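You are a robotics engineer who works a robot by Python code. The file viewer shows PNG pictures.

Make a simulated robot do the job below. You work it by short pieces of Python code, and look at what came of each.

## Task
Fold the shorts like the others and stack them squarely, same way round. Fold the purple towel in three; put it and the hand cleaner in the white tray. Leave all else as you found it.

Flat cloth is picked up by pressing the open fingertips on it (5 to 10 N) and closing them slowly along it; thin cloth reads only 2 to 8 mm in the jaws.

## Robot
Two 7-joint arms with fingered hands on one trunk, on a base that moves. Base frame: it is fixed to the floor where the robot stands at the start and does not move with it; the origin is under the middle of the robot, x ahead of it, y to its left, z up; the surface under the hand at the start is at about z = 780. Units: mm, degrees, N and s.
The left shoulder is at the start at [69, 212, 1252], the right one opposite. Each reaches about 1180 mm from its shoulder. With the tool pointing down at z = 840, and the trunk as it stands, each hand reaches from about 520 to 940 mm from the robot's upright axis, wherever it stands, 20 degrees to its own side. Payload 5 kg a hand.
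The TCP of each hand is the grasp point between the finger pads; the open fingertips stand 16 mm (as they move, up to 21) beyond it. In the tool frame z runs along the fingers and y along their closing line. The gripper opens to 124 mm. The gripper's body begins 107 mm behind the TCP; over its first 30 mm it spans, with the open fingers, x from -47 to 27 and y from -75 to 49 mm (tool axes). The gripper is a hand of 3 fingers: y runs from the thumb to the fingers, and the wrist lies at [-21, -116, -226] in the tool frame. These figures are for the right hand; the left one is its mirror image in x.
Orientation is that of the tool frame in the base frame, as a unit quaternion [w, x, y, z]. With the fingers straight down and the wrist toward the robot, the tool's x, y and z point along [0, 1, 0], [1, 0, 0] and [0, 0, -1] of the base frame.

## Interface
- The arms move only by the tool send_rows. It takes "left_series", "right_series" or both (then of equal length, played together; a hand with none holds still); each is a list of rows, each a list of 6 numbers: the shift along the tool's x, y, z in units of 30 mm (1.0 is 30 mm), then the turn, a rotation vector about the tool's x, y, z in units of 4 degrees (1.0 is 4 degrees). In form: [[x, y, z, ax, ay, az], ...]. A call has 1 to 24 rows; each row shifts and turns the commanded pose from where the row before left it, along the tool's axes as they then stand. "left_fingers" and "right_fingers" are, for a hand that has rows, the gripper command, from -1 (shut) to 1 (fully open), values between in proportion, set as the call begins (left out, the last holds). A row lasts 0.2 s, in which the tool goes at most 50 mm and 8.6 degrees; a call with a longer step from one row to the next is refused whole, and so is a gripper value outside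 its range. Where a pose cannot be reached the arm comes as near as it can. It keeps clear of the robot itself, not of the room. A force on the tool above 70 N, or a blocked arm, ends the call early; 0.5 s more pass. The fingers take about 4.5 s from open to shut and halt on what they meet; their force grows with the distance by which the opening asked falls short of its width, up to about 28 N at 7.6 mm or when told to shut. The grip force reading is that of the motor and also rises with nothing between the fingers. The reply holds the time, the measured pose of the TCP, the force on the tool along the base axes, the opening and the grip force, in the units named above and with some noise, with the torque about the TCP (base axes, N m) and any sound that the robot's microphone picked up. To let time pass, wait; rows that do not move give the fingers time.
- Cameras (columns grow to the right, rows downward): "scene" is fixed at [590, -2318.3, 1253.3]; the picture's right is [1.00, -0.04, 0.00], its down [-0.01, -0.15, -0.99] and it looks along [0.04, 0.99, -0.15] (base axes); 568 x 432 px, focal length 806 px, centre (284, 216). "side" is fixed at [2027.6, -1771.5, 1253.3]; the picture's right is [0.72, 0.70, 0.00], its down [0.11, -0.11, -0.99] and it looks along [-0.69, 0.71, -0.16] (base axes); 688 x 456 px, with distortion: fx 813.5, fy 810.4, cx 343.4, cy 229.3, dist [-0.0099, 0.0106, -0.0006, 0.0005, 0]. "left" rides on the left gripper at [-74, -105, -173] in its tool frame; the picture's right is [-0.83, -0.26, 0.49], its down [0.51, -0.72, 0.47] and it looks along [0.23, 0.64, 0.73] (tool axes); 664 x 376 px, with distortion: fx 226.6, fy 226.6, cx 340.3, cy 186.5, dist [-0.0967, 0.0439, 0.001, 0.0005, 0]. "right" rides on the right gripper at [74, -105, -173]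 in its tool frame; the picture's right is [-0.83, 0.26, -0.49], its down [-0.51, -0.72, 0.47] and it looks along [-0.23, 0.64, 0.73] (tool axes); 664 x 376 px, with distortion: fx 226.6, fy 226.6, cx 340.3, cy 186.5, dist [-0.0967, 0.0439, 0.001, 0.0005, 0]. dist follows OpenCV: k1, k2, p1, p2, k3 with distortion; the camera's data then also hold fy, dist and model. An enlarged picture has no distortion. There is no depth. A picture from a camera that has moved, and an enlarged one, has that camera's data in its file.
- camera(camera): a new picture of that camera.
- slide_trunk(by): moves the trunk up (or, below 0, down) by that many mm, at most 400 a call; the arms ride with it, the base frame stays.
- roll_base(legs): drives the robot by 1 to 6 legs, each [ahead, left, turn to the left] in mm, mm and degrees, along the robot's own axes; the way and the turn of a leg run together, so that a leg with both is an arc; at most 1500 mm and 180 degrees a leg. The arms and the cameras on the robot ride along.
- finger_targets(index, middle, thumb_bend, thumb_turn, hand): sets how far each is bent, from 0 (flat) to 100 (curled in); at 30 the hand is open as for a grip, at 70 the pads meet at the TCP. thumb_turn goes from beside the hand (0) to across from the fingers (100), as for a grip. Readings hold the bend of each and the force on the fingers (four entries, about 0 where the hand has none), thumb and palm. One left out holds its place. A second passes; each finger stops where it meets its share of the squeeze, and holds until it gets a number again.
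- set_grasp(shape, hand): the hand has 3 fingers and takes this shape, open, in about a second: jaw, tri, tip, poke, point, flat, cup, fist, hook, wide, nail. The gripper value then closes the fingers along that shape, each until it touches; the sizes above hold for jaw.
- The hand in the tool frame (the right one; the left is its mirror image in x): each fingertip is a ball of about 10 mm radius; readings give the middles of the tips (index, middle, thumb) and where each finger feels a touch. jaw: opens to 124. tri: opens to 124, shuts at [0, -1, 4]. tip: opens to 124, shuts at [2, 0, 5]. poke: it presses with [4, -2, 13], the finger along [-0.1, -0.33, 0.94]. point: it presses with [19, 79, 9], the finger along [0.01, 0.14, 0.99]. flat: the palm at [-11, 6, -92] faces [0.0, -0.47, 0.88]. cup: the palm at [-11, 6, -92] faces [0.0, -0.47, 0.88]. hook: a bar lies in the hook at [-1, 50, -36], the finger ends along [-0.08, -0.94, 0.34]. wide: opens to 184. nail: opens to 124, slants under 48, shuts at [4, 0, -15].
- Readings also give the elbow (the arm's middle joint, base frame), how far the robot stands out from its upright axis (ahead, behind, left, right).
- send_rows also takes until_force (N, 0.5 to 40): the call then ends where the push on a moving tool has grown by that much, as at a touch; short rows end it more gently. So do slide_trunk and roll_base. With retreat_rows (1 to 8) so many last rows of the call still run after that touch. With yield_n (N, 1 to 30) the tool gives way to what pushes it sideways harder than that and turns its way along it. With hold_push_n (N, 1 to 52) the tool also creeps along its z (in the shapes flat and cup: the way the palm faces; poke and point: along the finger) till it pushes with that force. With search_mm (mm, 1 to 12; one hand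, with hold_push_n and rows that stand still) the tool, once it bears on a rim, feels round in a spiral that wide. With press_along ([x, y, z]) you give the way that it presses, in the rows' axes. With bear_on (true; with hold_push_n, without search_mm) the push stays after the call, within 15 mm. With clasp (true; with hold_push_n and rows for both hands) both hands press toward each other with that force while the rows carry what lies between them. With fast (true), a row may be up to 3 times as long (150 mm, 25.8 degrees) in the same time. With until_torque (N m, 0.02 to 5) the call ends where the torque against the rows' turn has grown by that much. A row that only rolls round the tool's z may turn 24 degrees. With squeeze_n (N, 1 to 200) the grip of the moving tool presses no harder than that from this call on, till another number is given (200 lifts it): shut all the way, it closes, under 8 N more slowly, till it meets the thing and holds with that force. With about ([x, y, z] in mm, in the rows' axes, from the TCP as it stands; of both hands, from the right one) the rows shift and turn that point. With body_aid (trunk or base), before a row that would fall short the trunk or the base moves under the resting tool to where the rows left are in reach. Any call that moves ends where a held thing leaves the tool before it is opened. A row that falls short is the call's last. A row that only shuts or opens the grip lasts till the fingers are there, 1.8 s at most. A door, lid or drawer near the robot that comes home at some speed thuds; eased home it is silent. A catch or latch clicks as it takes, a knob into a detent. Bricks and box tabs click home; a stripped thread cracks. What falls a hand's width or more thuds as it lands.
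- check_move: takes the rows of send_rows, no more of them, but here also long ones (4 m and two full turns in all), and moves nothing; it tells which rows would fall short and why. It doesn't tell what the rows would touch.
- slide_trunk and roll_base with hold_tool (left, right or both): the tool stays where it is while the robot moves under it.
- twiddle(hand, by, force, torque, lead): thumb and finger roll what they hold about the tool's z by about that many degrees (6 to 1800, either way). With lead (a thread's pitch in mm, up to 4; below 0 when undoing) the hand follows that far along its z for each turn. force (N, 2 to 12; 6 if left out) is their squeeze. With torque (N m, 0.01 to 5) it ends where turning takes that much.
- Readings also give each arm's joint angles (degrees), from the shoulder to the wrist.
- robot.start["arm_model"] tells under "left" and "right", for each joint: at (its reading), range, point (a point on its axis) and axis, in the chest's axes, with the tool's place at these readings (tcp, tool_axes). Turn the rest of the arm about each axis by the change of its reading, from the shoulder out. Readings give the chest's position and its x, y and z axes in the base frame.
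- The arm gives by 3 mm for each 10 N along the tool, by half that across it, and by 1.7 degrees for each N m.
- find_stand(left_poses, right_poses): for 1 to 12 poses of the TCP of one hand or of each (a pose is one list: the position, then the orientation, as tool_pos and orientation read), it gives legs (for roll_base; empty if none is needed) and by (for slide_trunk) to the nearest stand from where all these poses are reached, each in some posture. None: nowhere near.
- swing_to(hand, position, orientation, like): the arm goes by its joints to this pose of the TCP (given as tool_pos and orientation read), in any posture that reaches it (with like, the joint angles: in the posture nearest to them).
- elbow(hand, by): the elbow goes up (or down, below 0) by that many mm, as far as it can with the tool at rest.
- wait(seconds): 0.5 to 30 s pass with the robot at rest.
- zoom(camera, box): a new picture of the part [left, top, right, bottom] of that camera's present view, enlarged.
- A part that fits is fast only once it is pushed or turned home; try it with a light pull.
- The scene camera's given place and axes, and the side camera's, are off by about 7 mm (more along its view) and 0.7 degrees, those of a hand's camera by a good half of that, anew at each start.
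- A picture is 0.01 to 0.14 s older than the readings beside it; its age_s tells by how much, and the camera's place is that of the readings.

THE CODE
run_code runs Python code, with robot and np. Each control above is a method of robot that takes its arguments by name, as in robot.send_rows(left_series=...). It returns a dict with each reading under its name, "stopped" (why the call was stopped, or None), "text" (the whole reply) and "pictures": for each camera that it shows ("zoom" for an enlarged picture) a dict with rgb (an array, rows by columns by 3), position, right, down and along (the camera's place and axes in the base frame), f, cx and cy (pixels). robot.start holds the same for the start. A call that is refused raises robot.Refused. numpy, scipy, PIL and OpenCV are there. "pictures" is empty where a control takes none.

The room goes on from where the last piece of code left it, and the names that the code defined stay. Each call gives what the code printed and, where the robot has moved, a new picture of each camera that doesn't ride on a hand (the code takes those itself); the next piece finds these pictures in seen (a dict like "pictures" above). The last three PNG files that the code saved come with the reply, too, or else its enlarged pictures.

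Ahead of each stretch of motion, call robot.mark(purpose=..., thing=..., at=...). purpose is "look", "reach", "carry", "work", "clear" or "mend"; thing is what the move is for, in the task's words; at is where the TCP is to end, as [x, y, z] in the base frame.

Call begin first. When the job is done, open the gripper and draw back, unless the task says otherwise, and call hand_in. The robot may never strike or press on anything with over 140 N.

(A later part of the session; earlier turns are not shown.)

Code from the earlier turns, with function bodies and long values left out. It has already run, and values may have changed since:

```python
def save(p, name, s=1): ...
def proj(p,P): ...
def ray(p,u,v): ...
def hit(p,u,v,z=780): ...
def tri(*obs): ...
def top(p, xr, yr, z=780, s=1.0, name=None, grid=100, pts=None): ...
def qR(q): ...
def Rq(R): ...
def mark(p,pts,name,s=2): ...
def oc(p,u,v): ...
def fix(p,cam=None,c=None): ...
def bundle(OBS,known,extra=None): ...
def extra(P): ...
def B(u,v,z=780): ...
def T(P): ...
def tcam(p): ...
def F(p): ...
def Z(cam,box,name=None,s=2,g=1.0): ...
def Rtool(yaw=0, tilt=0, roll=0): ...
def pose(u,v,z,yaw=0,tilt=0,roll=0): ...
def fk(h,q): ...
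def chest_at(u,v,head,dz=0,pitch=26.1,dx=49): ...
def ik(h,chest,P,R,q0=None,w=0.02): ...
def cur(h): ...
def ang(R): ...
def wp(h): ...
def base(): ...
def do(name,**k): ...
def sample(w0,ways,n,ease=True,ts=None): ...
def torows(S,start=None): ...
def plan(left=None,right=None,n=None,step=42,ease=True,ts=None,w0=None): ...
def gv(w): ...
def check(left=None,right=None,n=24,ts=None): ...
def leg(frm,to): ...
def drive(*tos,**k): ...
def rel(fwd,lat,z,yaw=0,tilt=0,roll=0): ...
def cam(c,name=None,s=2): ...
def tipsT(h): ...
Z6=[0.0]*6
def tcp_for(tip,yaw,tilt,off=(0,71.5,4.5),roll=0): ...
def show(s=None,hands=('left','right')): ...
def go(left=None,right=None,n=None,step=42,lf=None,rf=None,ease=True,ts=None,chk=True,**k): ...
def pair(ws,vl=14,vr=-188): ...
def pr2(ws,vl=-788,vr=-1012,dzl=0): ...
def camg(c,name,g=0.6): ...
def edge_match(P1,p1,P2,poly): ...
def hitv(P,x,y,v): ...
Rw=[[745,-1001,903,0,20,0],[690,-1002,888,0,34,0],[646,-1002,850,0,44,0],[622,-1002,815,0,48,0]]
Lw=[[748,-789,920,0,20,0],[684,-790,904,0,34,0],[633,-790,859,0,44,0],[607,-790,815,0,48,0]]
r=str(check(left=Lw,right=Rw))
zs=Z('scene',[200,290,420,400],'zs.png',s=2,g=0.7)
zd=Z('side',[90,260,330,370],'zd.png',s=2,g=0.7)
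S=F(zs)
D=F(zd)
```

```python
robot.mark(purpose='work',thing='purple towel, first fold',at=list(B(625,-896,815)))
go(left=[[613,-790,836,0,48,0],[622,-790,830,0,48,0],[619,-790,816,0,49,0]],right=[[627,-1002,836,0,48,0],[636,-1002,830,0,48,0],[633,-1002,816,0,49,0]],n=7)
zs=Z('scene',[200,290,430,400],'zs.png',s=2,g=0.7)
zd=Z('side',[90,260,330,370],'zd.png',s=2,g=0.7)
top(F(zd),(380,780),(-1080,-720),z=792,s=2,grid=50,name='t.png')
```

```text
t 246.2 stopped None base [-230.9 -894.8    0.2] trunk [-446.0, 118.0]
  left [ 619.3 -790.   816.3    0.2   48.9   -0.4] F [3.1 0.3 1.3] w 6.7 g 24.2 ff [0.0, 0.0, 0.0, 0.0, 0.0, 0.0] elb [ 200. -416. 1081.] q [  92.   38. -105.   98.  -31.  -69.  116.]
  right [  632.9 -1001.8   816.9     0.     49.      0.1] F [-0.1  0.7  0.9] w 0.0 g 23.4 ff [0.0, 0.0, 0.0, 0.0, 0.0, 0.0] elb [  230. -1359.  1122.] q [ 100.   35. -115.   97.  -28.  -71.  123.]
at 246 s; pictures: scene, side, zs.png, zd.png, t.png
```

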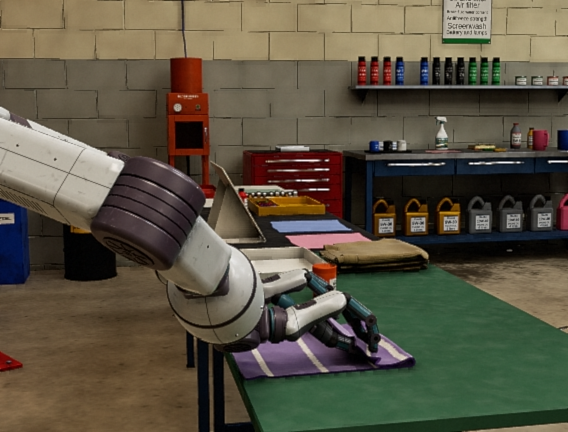

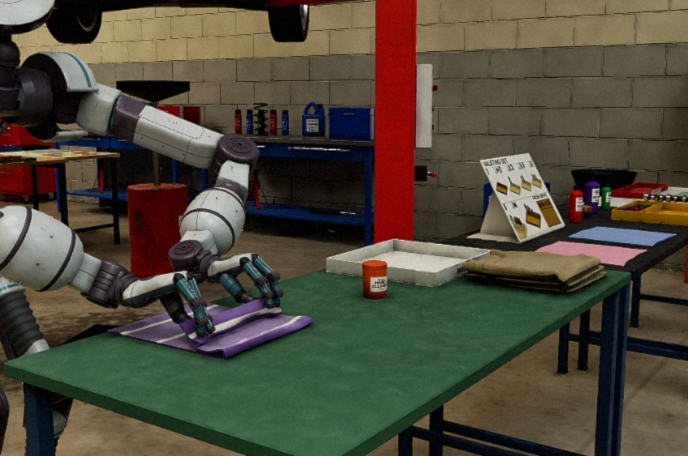

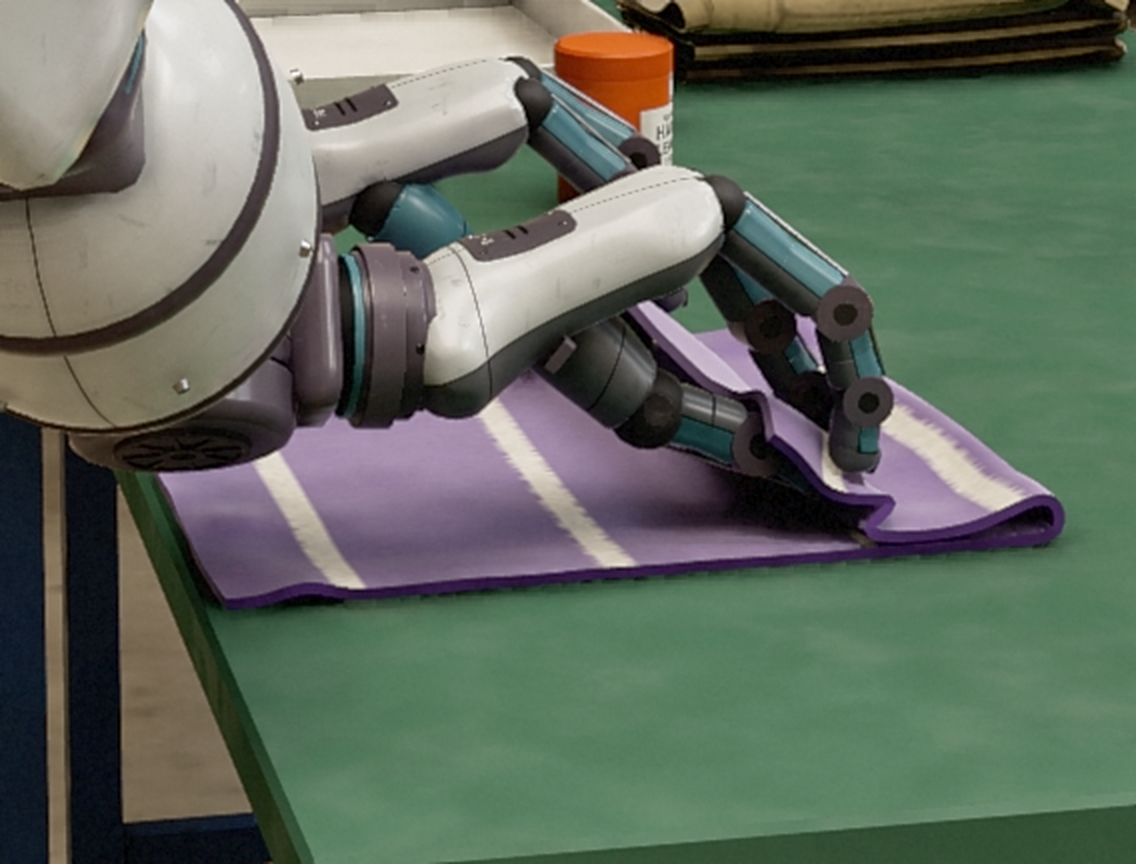

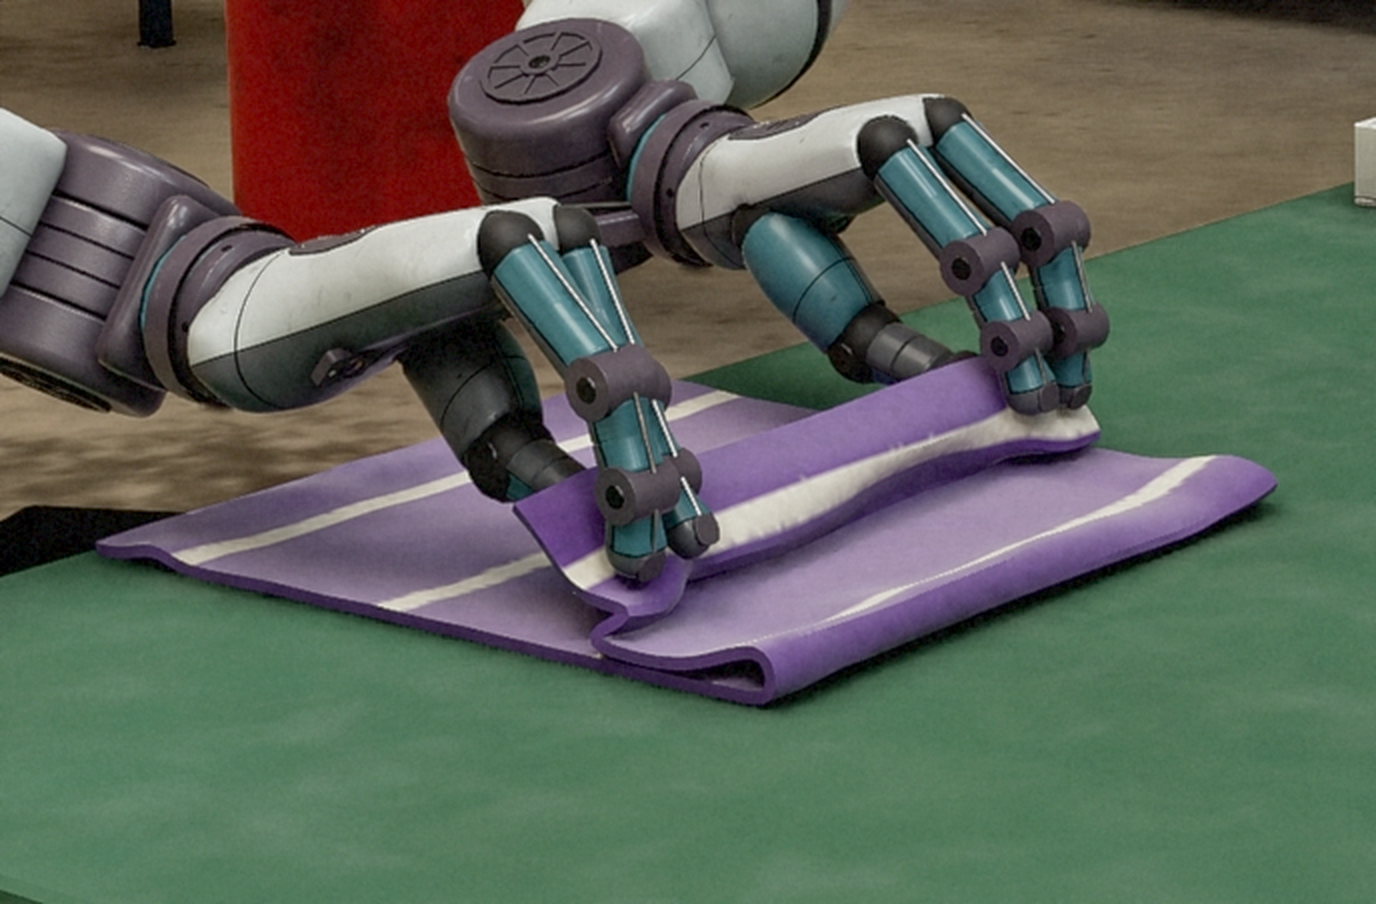

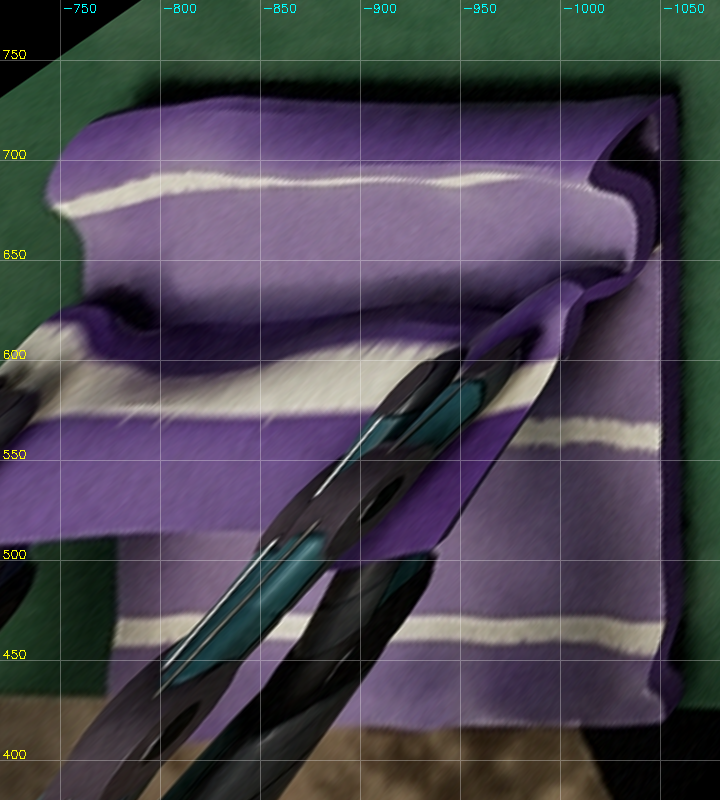

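```python
robot.mark(purpose='mend',thing='purple towel, first fold',at=list(B(618,-896,820)))
Rw=[[655,-1002,862,0,42,0],[705,-1002,892,0,30,0],[745,-1002,890,0,24,0]]
Lw=[[644,-790,873,0,42,0],[703,-790,908,0,30,0],[748,-790,906,0,24,0]]
go(left=Lw,right=Rw,n=8,quiet=True)
Rw=[[700,-1002,880,0,34,0],[655,-1002,852,0,44,0],[624,-1002,820,0,49,0]]
Lw=[[695,-790,895,0,34,0],[643,-790,862,0,44,0],[610,-790,820,0,49,0]]
go(left=Lw,right=Rw,n=11)
zs=Z('scene',[200,290,430,400],'zs.png',s=2,g=0.7)
zd=Z('side',[90,260,330,370],'zd.png',s=2,g=0.7)
top(F(zd),(380,780),(-1080,-720),z=792,s=2,grid=50,name='t.png')
```

```text
t 252.5 stopped None base [-230.9 -894.8    0.2] trunk [-446.0, 118.0]
  left [ 608.5 -790.1  821.5   -0.1   48.7    0.1] F [3.6 0.3 0.8] w 6.7 g 23.8 ff [0.0, 0.1, 0.0, 0.1, 0.0, 0.0] elb [ 198. -410. 1086.] q [  92.   39. -106.  100.  -31.  -70.  115.]
  right [  624.  -1002.5   821.6    -0.     49.     -0.1] F [-0.1  0.6  0.4] w 0.0 g 23.7 ff [0.0, 0.0, 0.1, 0.1, 0.1, 0.0] elb [  229. -1363.  1125.] q [ 100.   36. -116.   98.  -27.  -72.  122.]
at 252 s; pictures: scene, side, zs.png, zd.png, t.png
```

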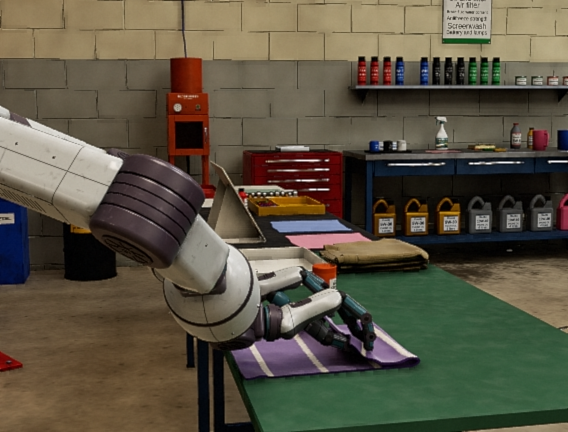

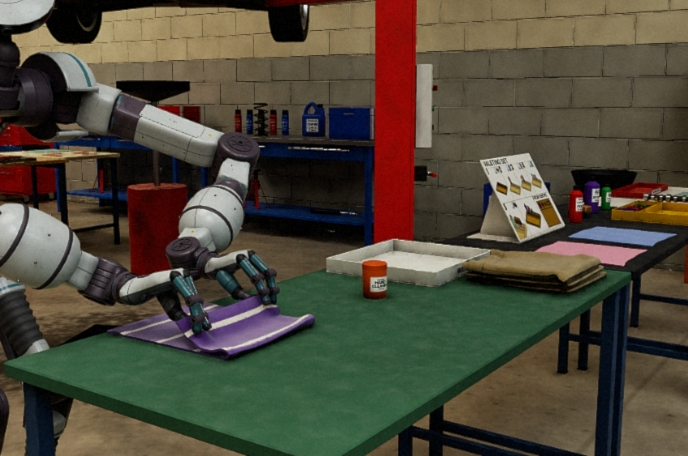

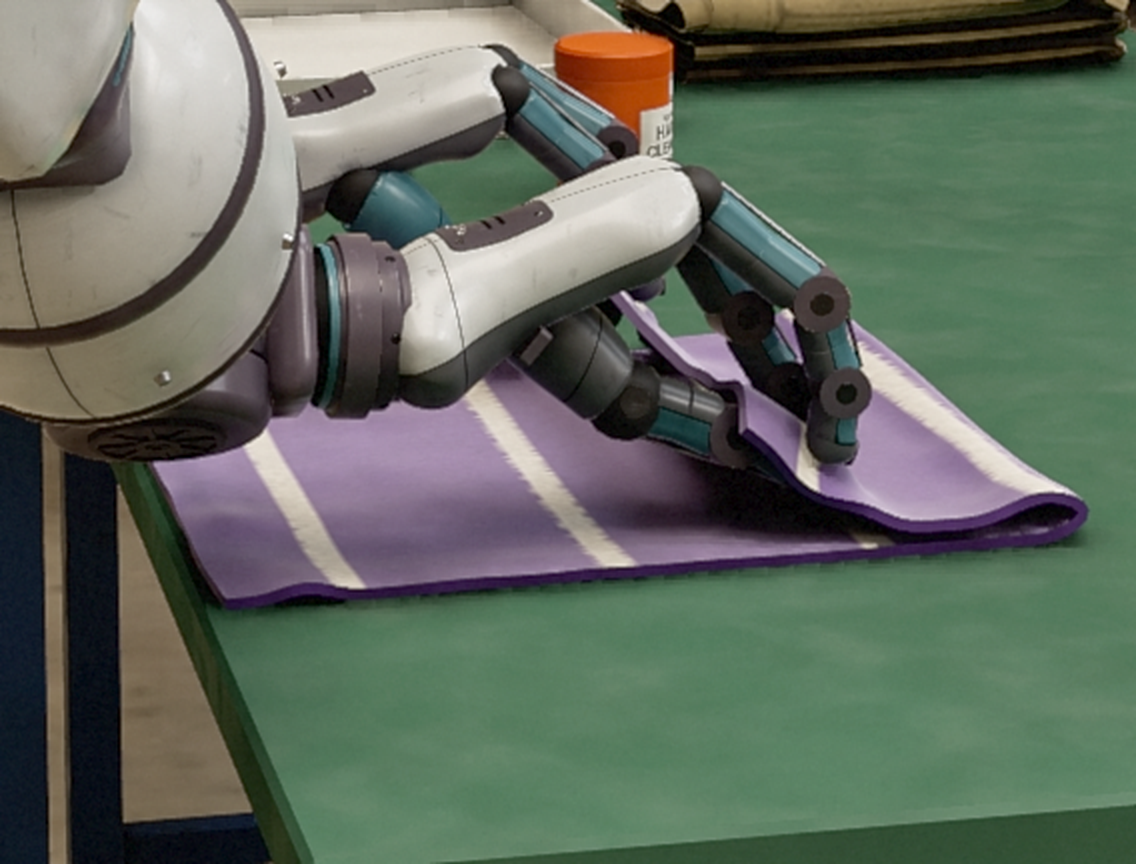

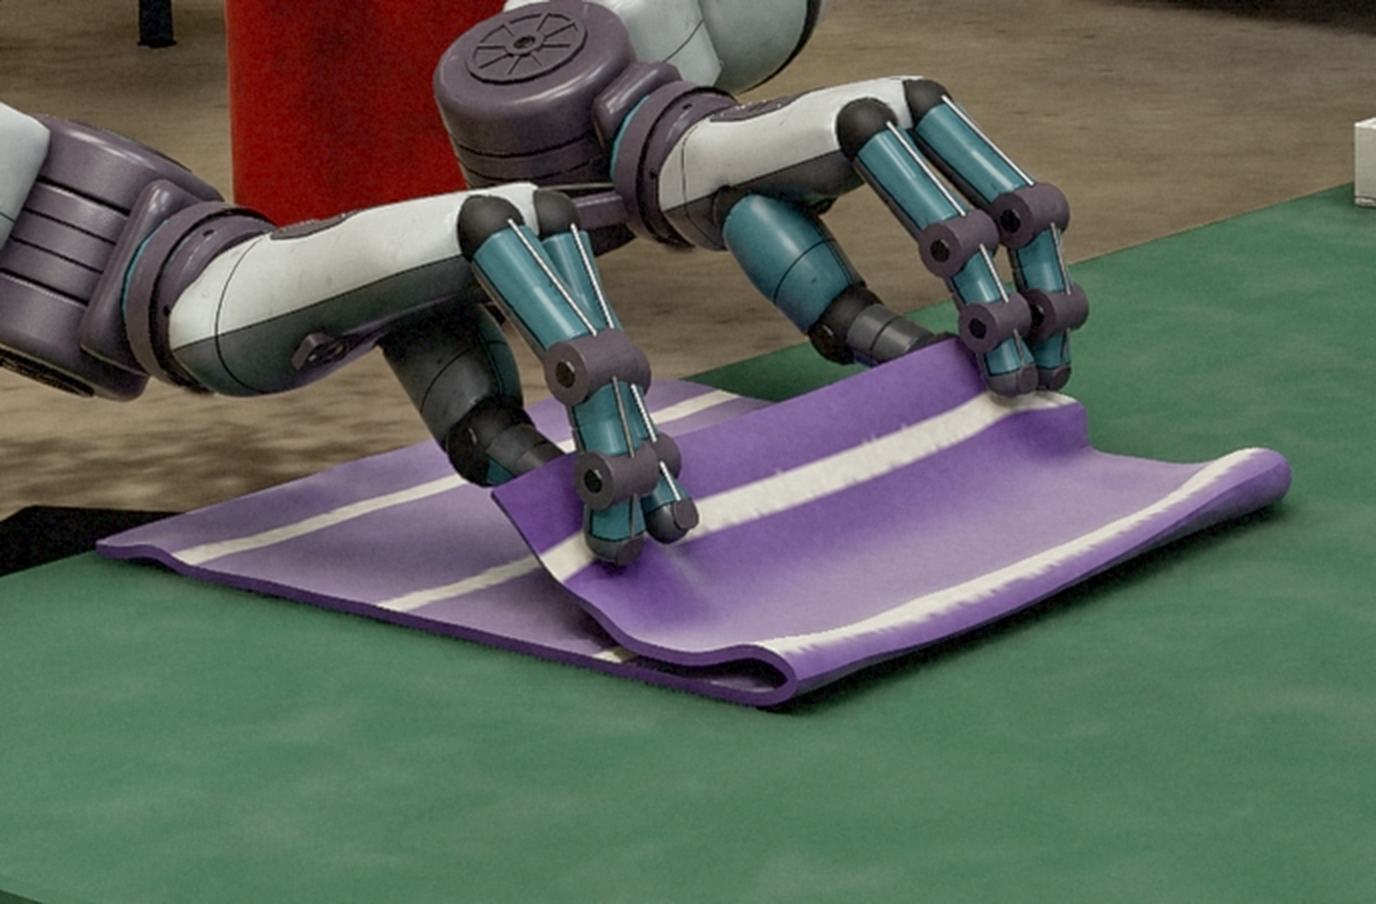

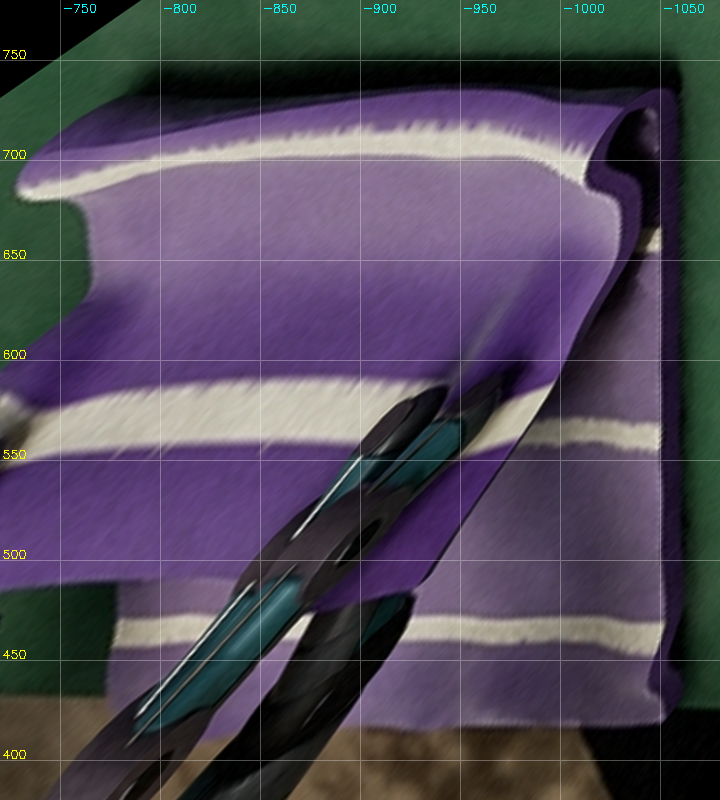

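```python
robot.mark(purpose='clear',thing='purple towel',at=list(B(530,-896,832)))
do('send_rows',left_series=[Z6]*3,right_series=[Z6]*3,left_fingers=gv(20),right_fingers=gv(20))
go(left=[[570,-790,821,0,49,0],[515,-790,832,0,47,0]],right=[[580,-1002,821,0,49,0],[515,-1002,832,0,47,0]],n=8)
zs=Z('scene',[200,290,430,400],'zs.png',s=2,g=0.7)
zd=Z('side',[90,260,330,370],'zd.png',s=2,g=0.7)
top(F(zd),(380,780),(-1080,-720),z=789,s=2,grid=50,name='t.png')
```

```text
t 255.8 stopped None base [-231.  -894.9    0.2] trunk [-446.0, 118.0]
  left [ 515.1 -790.1  831.9   -0.1   47.     0.3] F [3.2 0.4 1.2] w 18.6 g 0.1 ff [0.0, 0.0, 0.0, 0.0, 0.0, 0.1] elb [ 170. -378. 1085.] q [  91.   44. -107.  114.  -31.  -78.  111.]
  right [  514.7 -1001.9   832.6     0.2    46.9     0.1] F [ 0.2 -0.   0.6] w 20.2 g 0.1 ff [0.0, 0.0, 0.0, 0.0, 0.0, 0.0] elb [  201. -1400.  1126.] q [  99.   41. -118.  114.  -28.  -82.  118.]
at 256 s; pictures: scene, side, zs.png, zd.png, t.png
```

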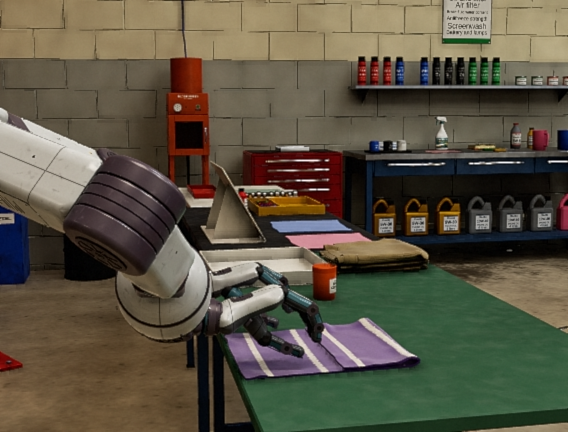

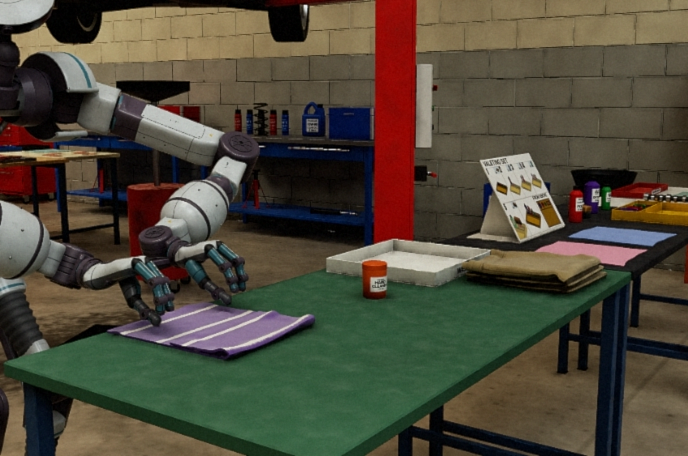

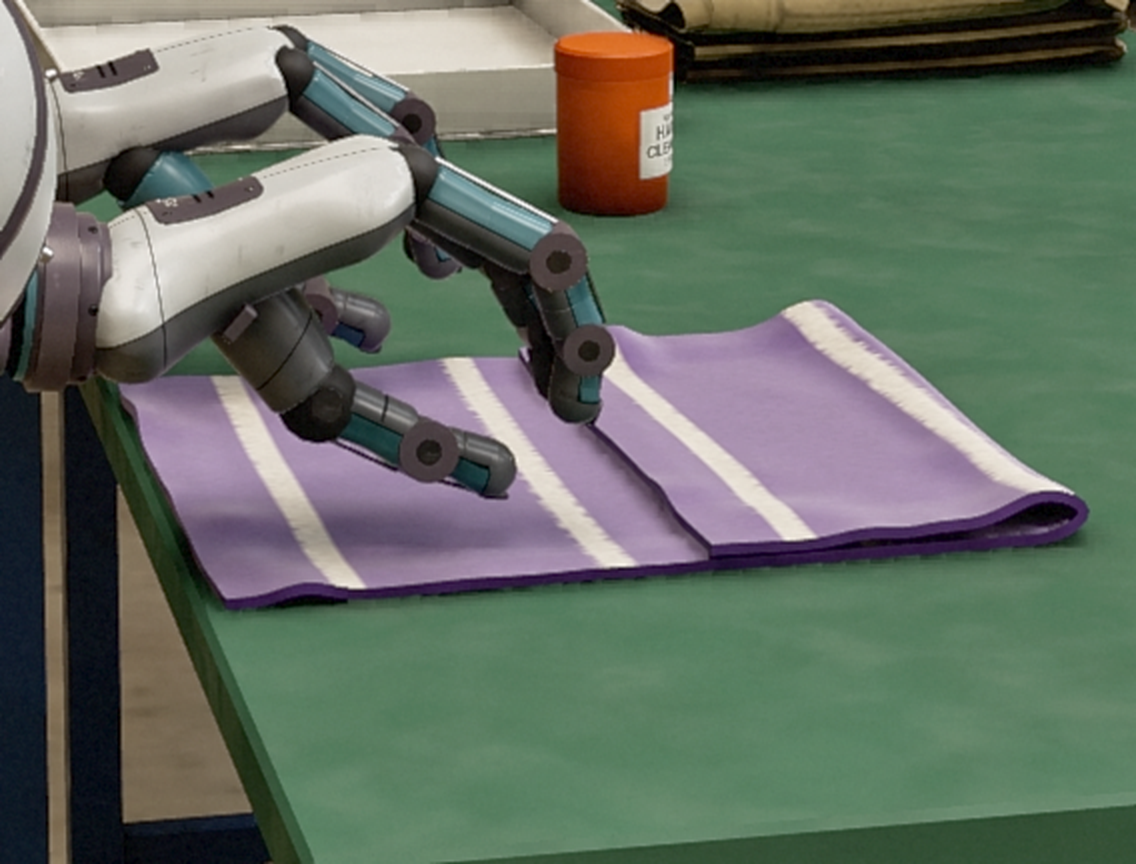

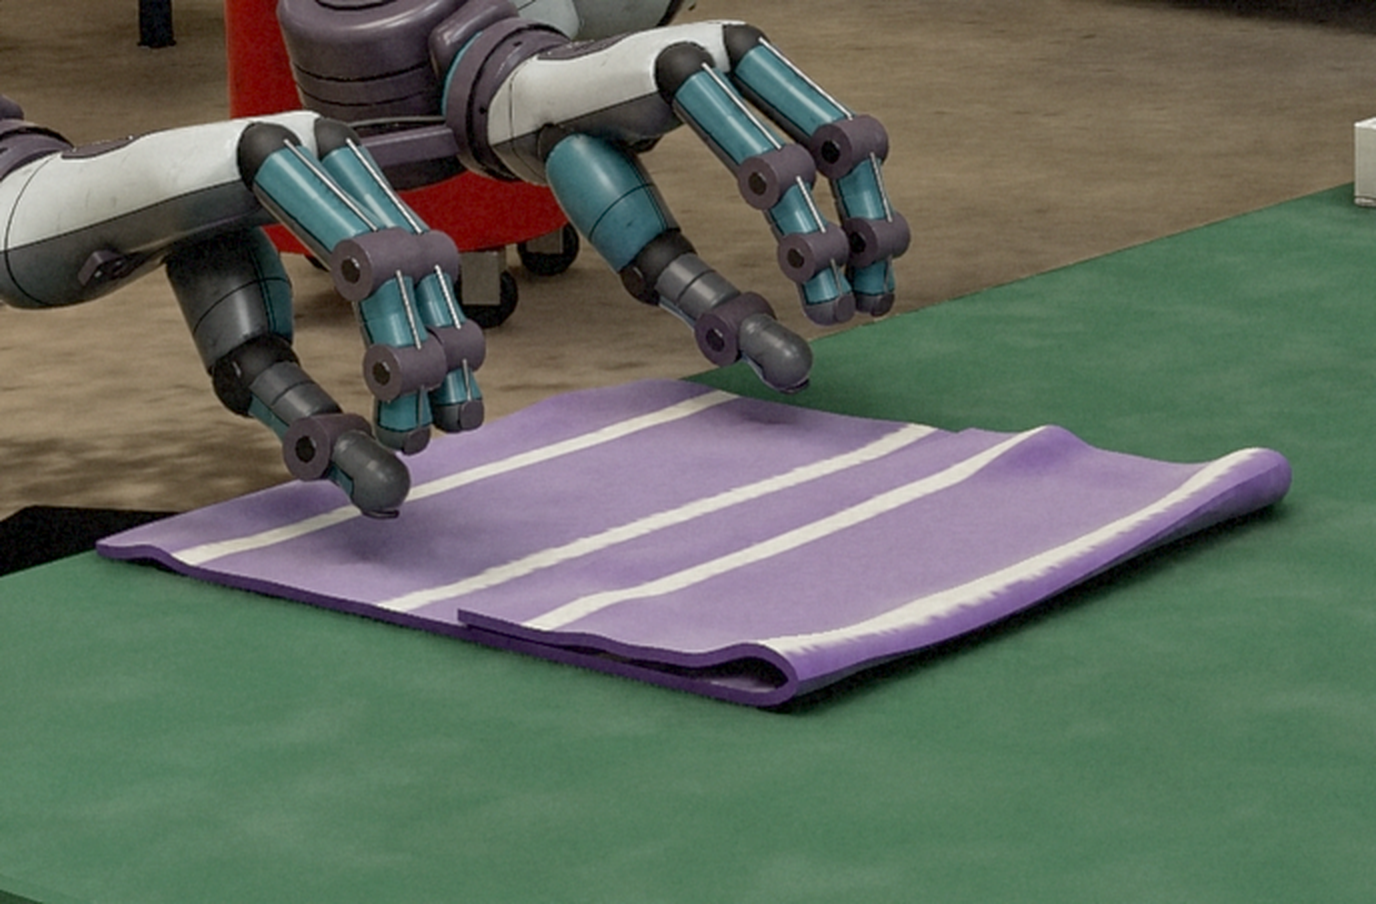

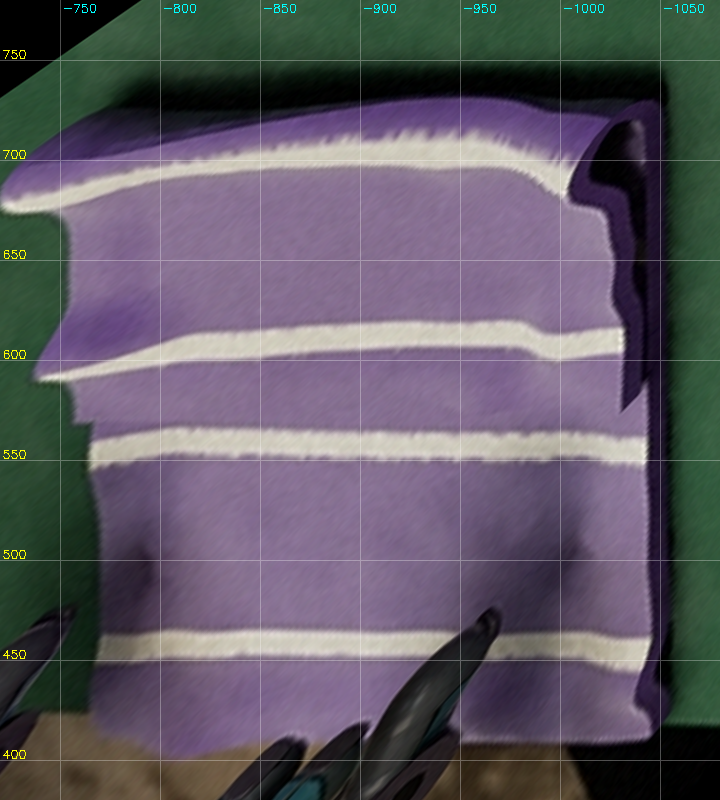

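```python
robot.mark(purpose='reach',thing='purple towel, free end',at=list(B(412,-896,772)))
ws=[(450,842,43),(414,828,40),(411,805,40),(411,781,40)]
Lw=[[u+1.5,-790,z,0,t,0] for u,z,t in ws];Rw=[[u,-1002,z,0,t,0] for u,z,t in ws]
def fing(uf,zf,t,D=41):
    a=np.radians(t); return (uf-D*np.cos(a)-4.5*np.sin(a), zf-D*np.sin(a)+4.5*np.cos(a), t)
ws2=[fing(446,793.5,40),fing(425,793.5,57),fing(404,793.5,75)]
print(np.round(ws2,1))
r=str(check(left=Lw+[[u+1.5,-790,z,0,t,0] for u,z,t in ws2],right=Rw+[[u,-1002,z,0,t,0] for u,z,t in ws2])); print(r)
assert r.startswith('every row')
go(left=Lw,right=Rw,n=10,lf=62,rf=62)
print(np.round(tipsT('left')),np.round(tipsT('right')))
zs=Z('scene',[170,290,330,410],'zs.png',s=2,g=0.7)
pl=camg('left','l.png',0.6);pr_=camg('right','r.png',0.6)
```

```text
[[411.7 770.6  40. ]
 [398.9 761.6  57. ]
 [389.  755.1  75. ]]
every row is in reach
left fingertips at the last pose, as now bent (base frame): [[533.0, -717.0, 773.0], [529.0, -693.0, 772.0], [520.0, -711.0, 734.0]]
right fingertips at the last pose, as now bent (base frame): [[566.0, -909.0, 773.0], [570.0, -932.0, 772.0], [556.0, -919.0, 733.0]]
t 258.3 stopped None base [-230.9 -894.9    0.2] trunk [-446.0, 118.0]
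  left [ 412.5 -790.3  781.4    0.    39.7   -0.3] F [2.7 0.5 1. ] w 59.2 g 0.1 ff [0.0, 0.0, 0.1, 0.0, 0.0, 0.1] elb [ 144. -366. 1061.] q [  86.   46. -110.  122.  -31.  -84.  110.]
  right [  410.6 -1001.9   780.7    -0.1    39.9     0.2] F [-1.2  0.   1.2] w 61.8 g 0.1 ff [0.1, 0.0, 0.0, 0.0, 1.3, 0.0] elb [  181. -1410.  1096.] q [  94.   43. -121.  122.  -28.  -88.  117.]
[[ 447. -799.  803.]
 [ 447. -774.  804.]
 [ 383. -789.  753.]] [[  445.  -993.   803.]
 [  444. -1017.   802.]
 [  380. -1002.   751.]]
at 258 s; pictures: scene, side, zs.png, l.png, r.png
```

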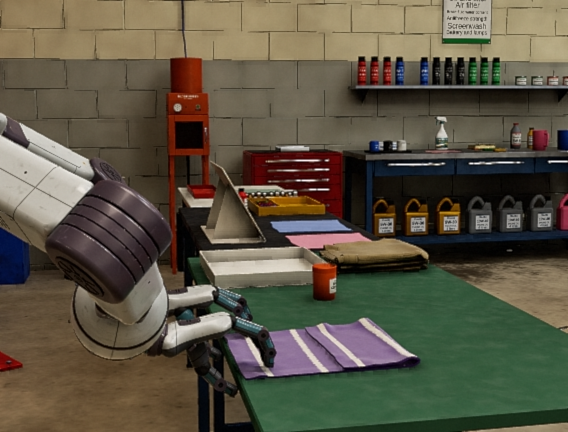

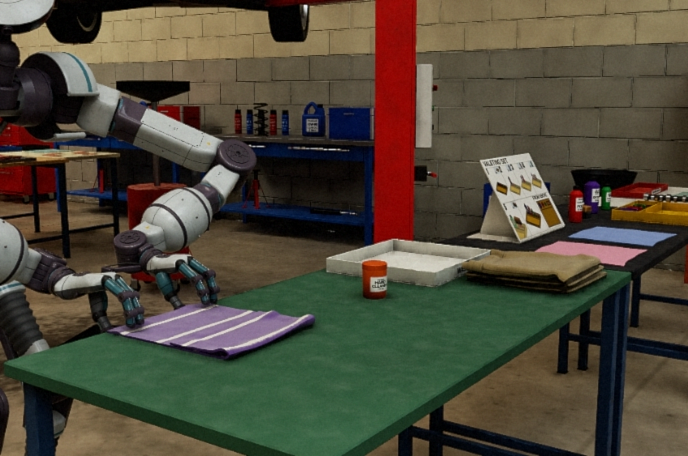

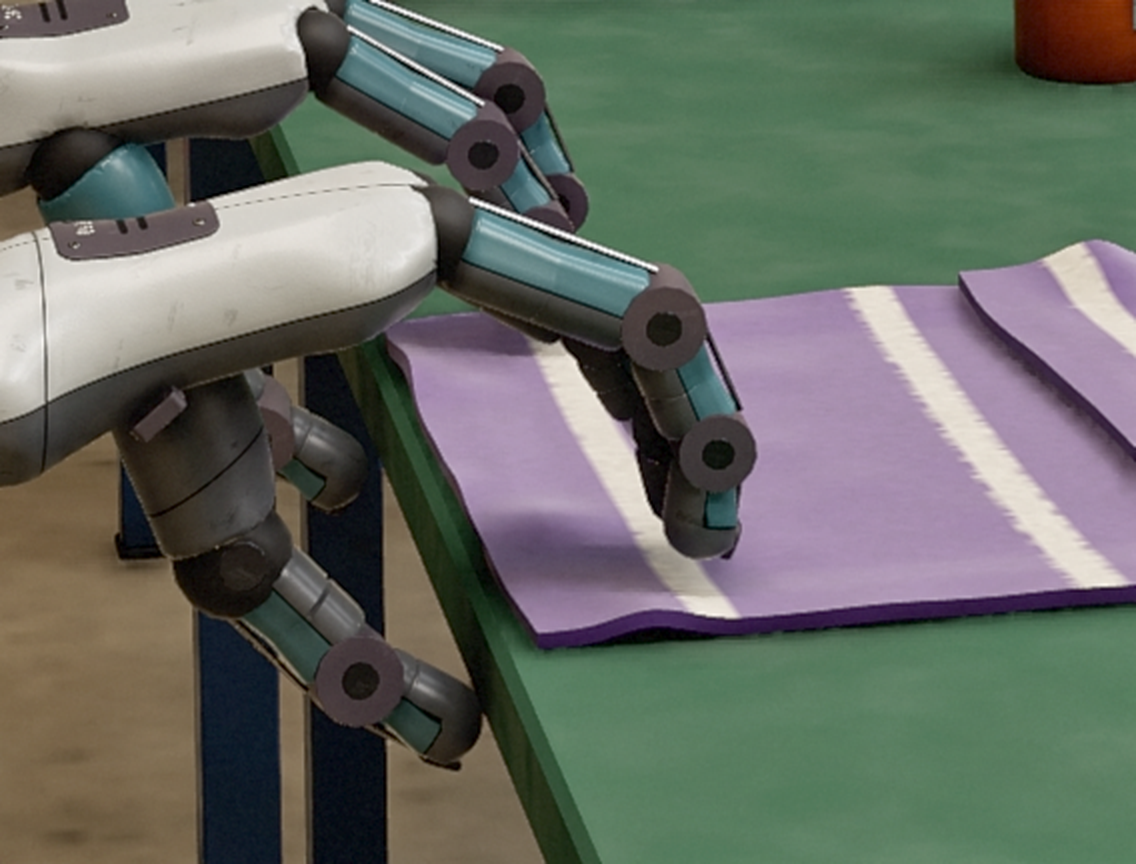

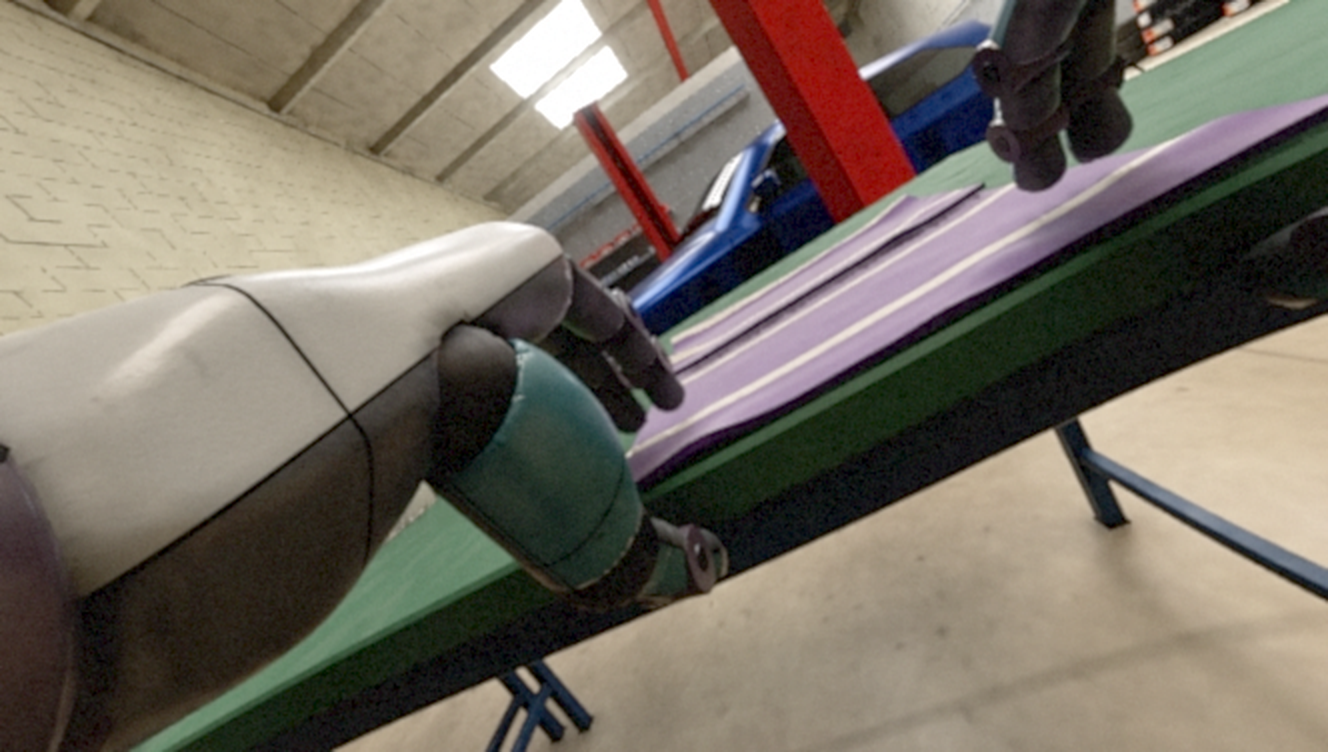

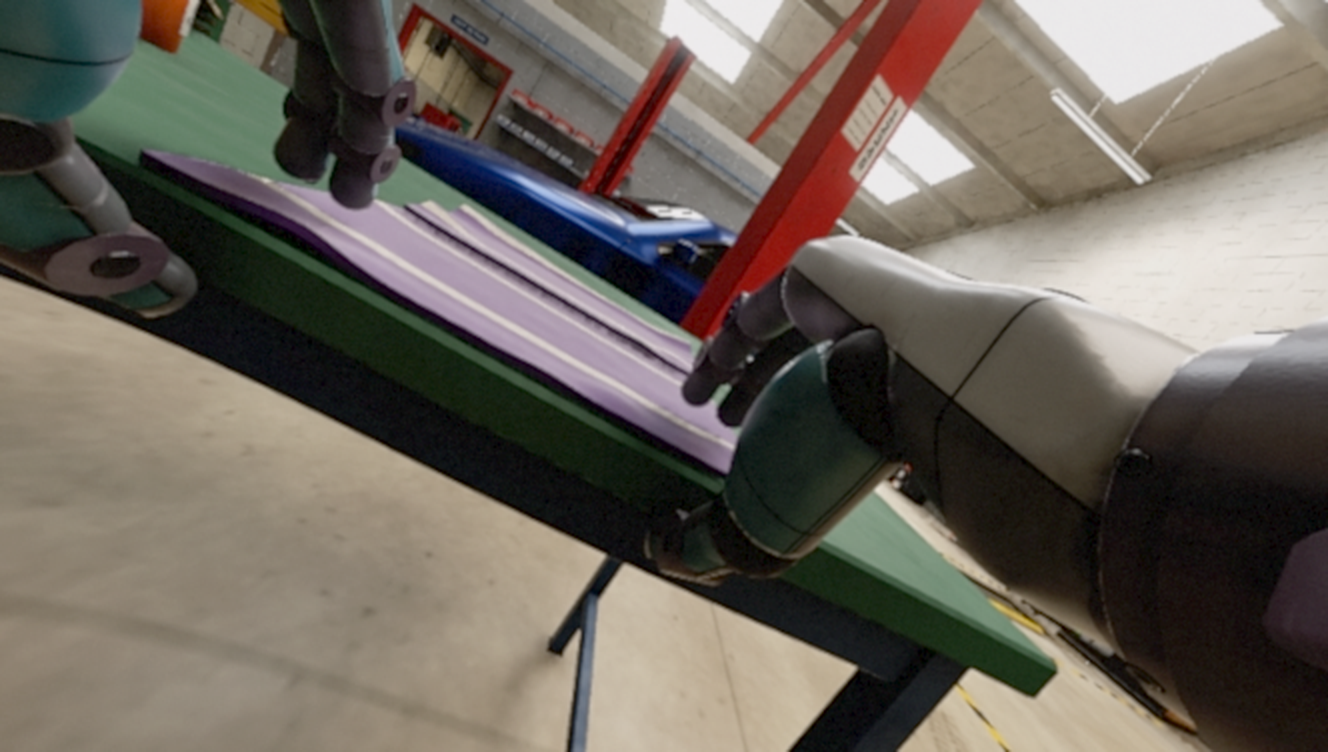

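```python
robot.mark(purpose='work',thing='purple towel, free end',at=list(B(410,-896,771)))
go(left=[[411,-790,776,0,40,0]],right=[[408.5,-1002,776,0,40,0]],n=2,quiet=True)
a=np.radians(40)
do('send_rows',left_series=[Z6]*4,right_series=[Z6]*4,hold_push_n=3,press_along=[0,-np.sin(a),np.cos(a)])
show();print(np.round(tipsT('left'),1),np.round(tipsT('right'),1))
zs=Z('scene',[170,290,330,410],'zs.png',s=2,g=0.7)
```

```text
t 260.1 stopped None base [-230.9 -894.9    0.2] trunk [-446.0, 118.0]
  left [ 411.7 -789.5  773.8    0.    40.3    0.2] F [3.  0.8 1. ] w 59.2 g 0.0 ff [0.1, 0.1, 0.0, 0.1, 0.0, 0.1] elb [ 142. -367. 1056.] q [  85.   45. -111.  121.  -32.  -84.  111.]
  right [  409.5 -1001.6   772.3    -0.1    40.      0.2] F [-0.1 -0.3  0.6] w 61.8 g 0.0 ff [0.0, 0.0, 0.0, 0.0, 0.0, 0.1] elb [  180. -1408.  1090.] q [  93.   42. -121.  121.  -29.  -88.  117.]
[[ 445.4 -798.2  795.3]
 [ 446.2 -773.5  796.5]
 [ 382.7 -788.4  744.8]] [[  444.   -992.5   794.7]
 [  443.2 -1017.1   794.2]
 [  379.5 -1001.3   742.8]]
at 260 s; pictures: scene, side, zs.png
```

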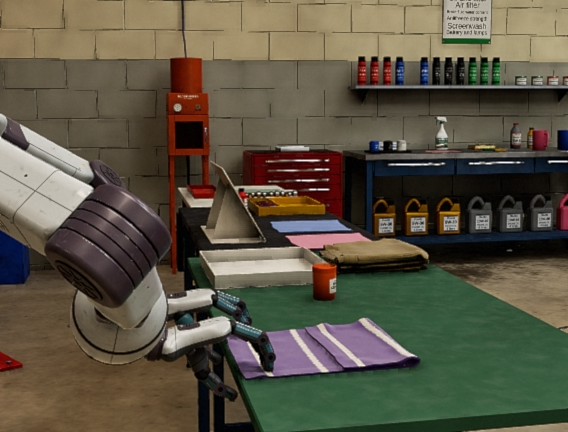

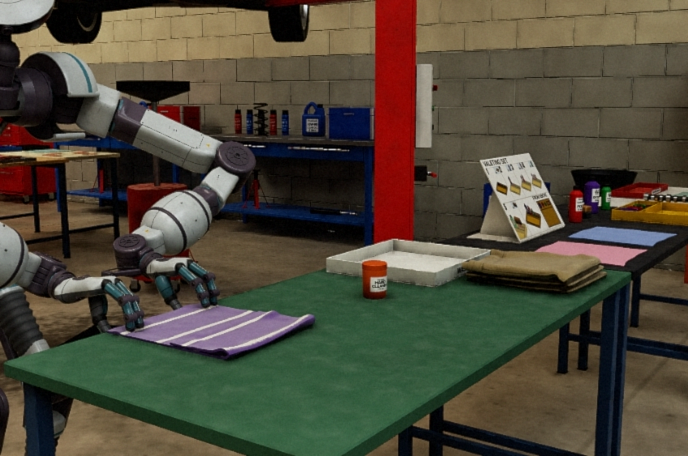

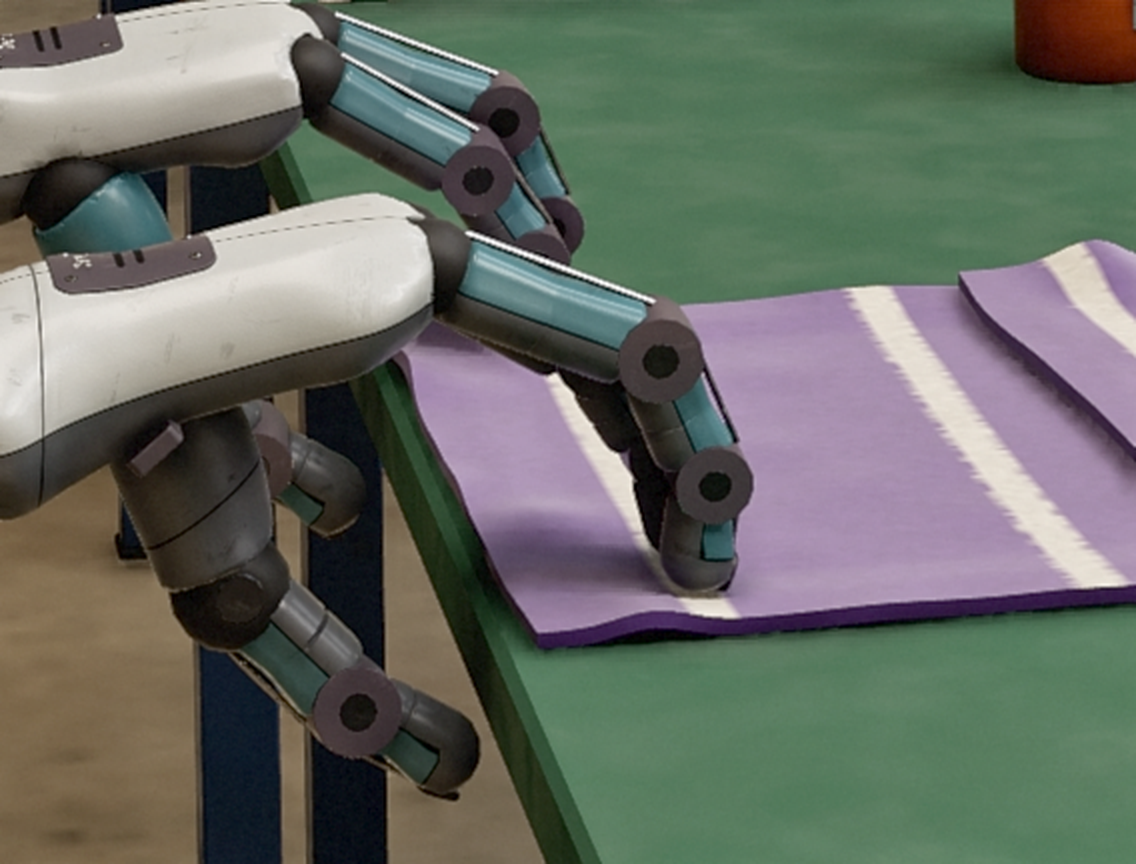

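```python
robot.mark(purpose='work',thing='purple towel, free end',at=list(B(362,-896,772)))
a=np.radians(40)
row=[0,-6*np.cos(a)/30,-6*np.sin(a)/30,0,0,0]
do('send_rows',left_series=[Z6]*2+[row]*8,right_series=[Z6]*2+[row]*8,hold_push_n=3,press_along=[0,-np.sin(a),np.cos(a)])
show();print(np.round(tipsT('left'),1),np.round(tipsT('right'),1))
zs=Z('scene',[170,290,430,420],'zs.png',s=2,g=0.7)
pl=camg('left','l.png',0.6);pr_=camg('right','r.png',0.6)
```

```text
t 262.7 stopped None base [-231.  -894.9    0.2] trunk [-446.0, 118.0]
  left [ 362.8 -790.2  770.9    0.    40.3    0.2] F [2.9 0.8 1.9] w 59.5 g 0.0 ff [0.1, 0.0, 0.0, 0.1, 0.0, 0.1] elb [ 123. -361. 1039.] q [  81.   46. -111.  125.  -37.  -88.  109.]
  right [  360.  -1002.2   769.8    -0.1    40.1    -0.3] F [-0.3 -0.5  4.8] w 62.1 g 0.0 ff [0.0, 0.0, 0.0, 0.1, 0.1, 0.0] elb [  164. -1415.  1071.] q [  90.   44. -121.  126.  -33.  -93.  115.]
[[ 398.2 -798.1  793.5]
 [ 397.4 -774.2  793.6]
 [ 333.9 -789.1  741.9]] [[  395.   -993.1   792.2]
 [  394.6 -1018.1   792.4]
 [  330.  -1002.1   740.2]]
at 264 s; pictures: scene, side, zs.png, l.png, r.png
```

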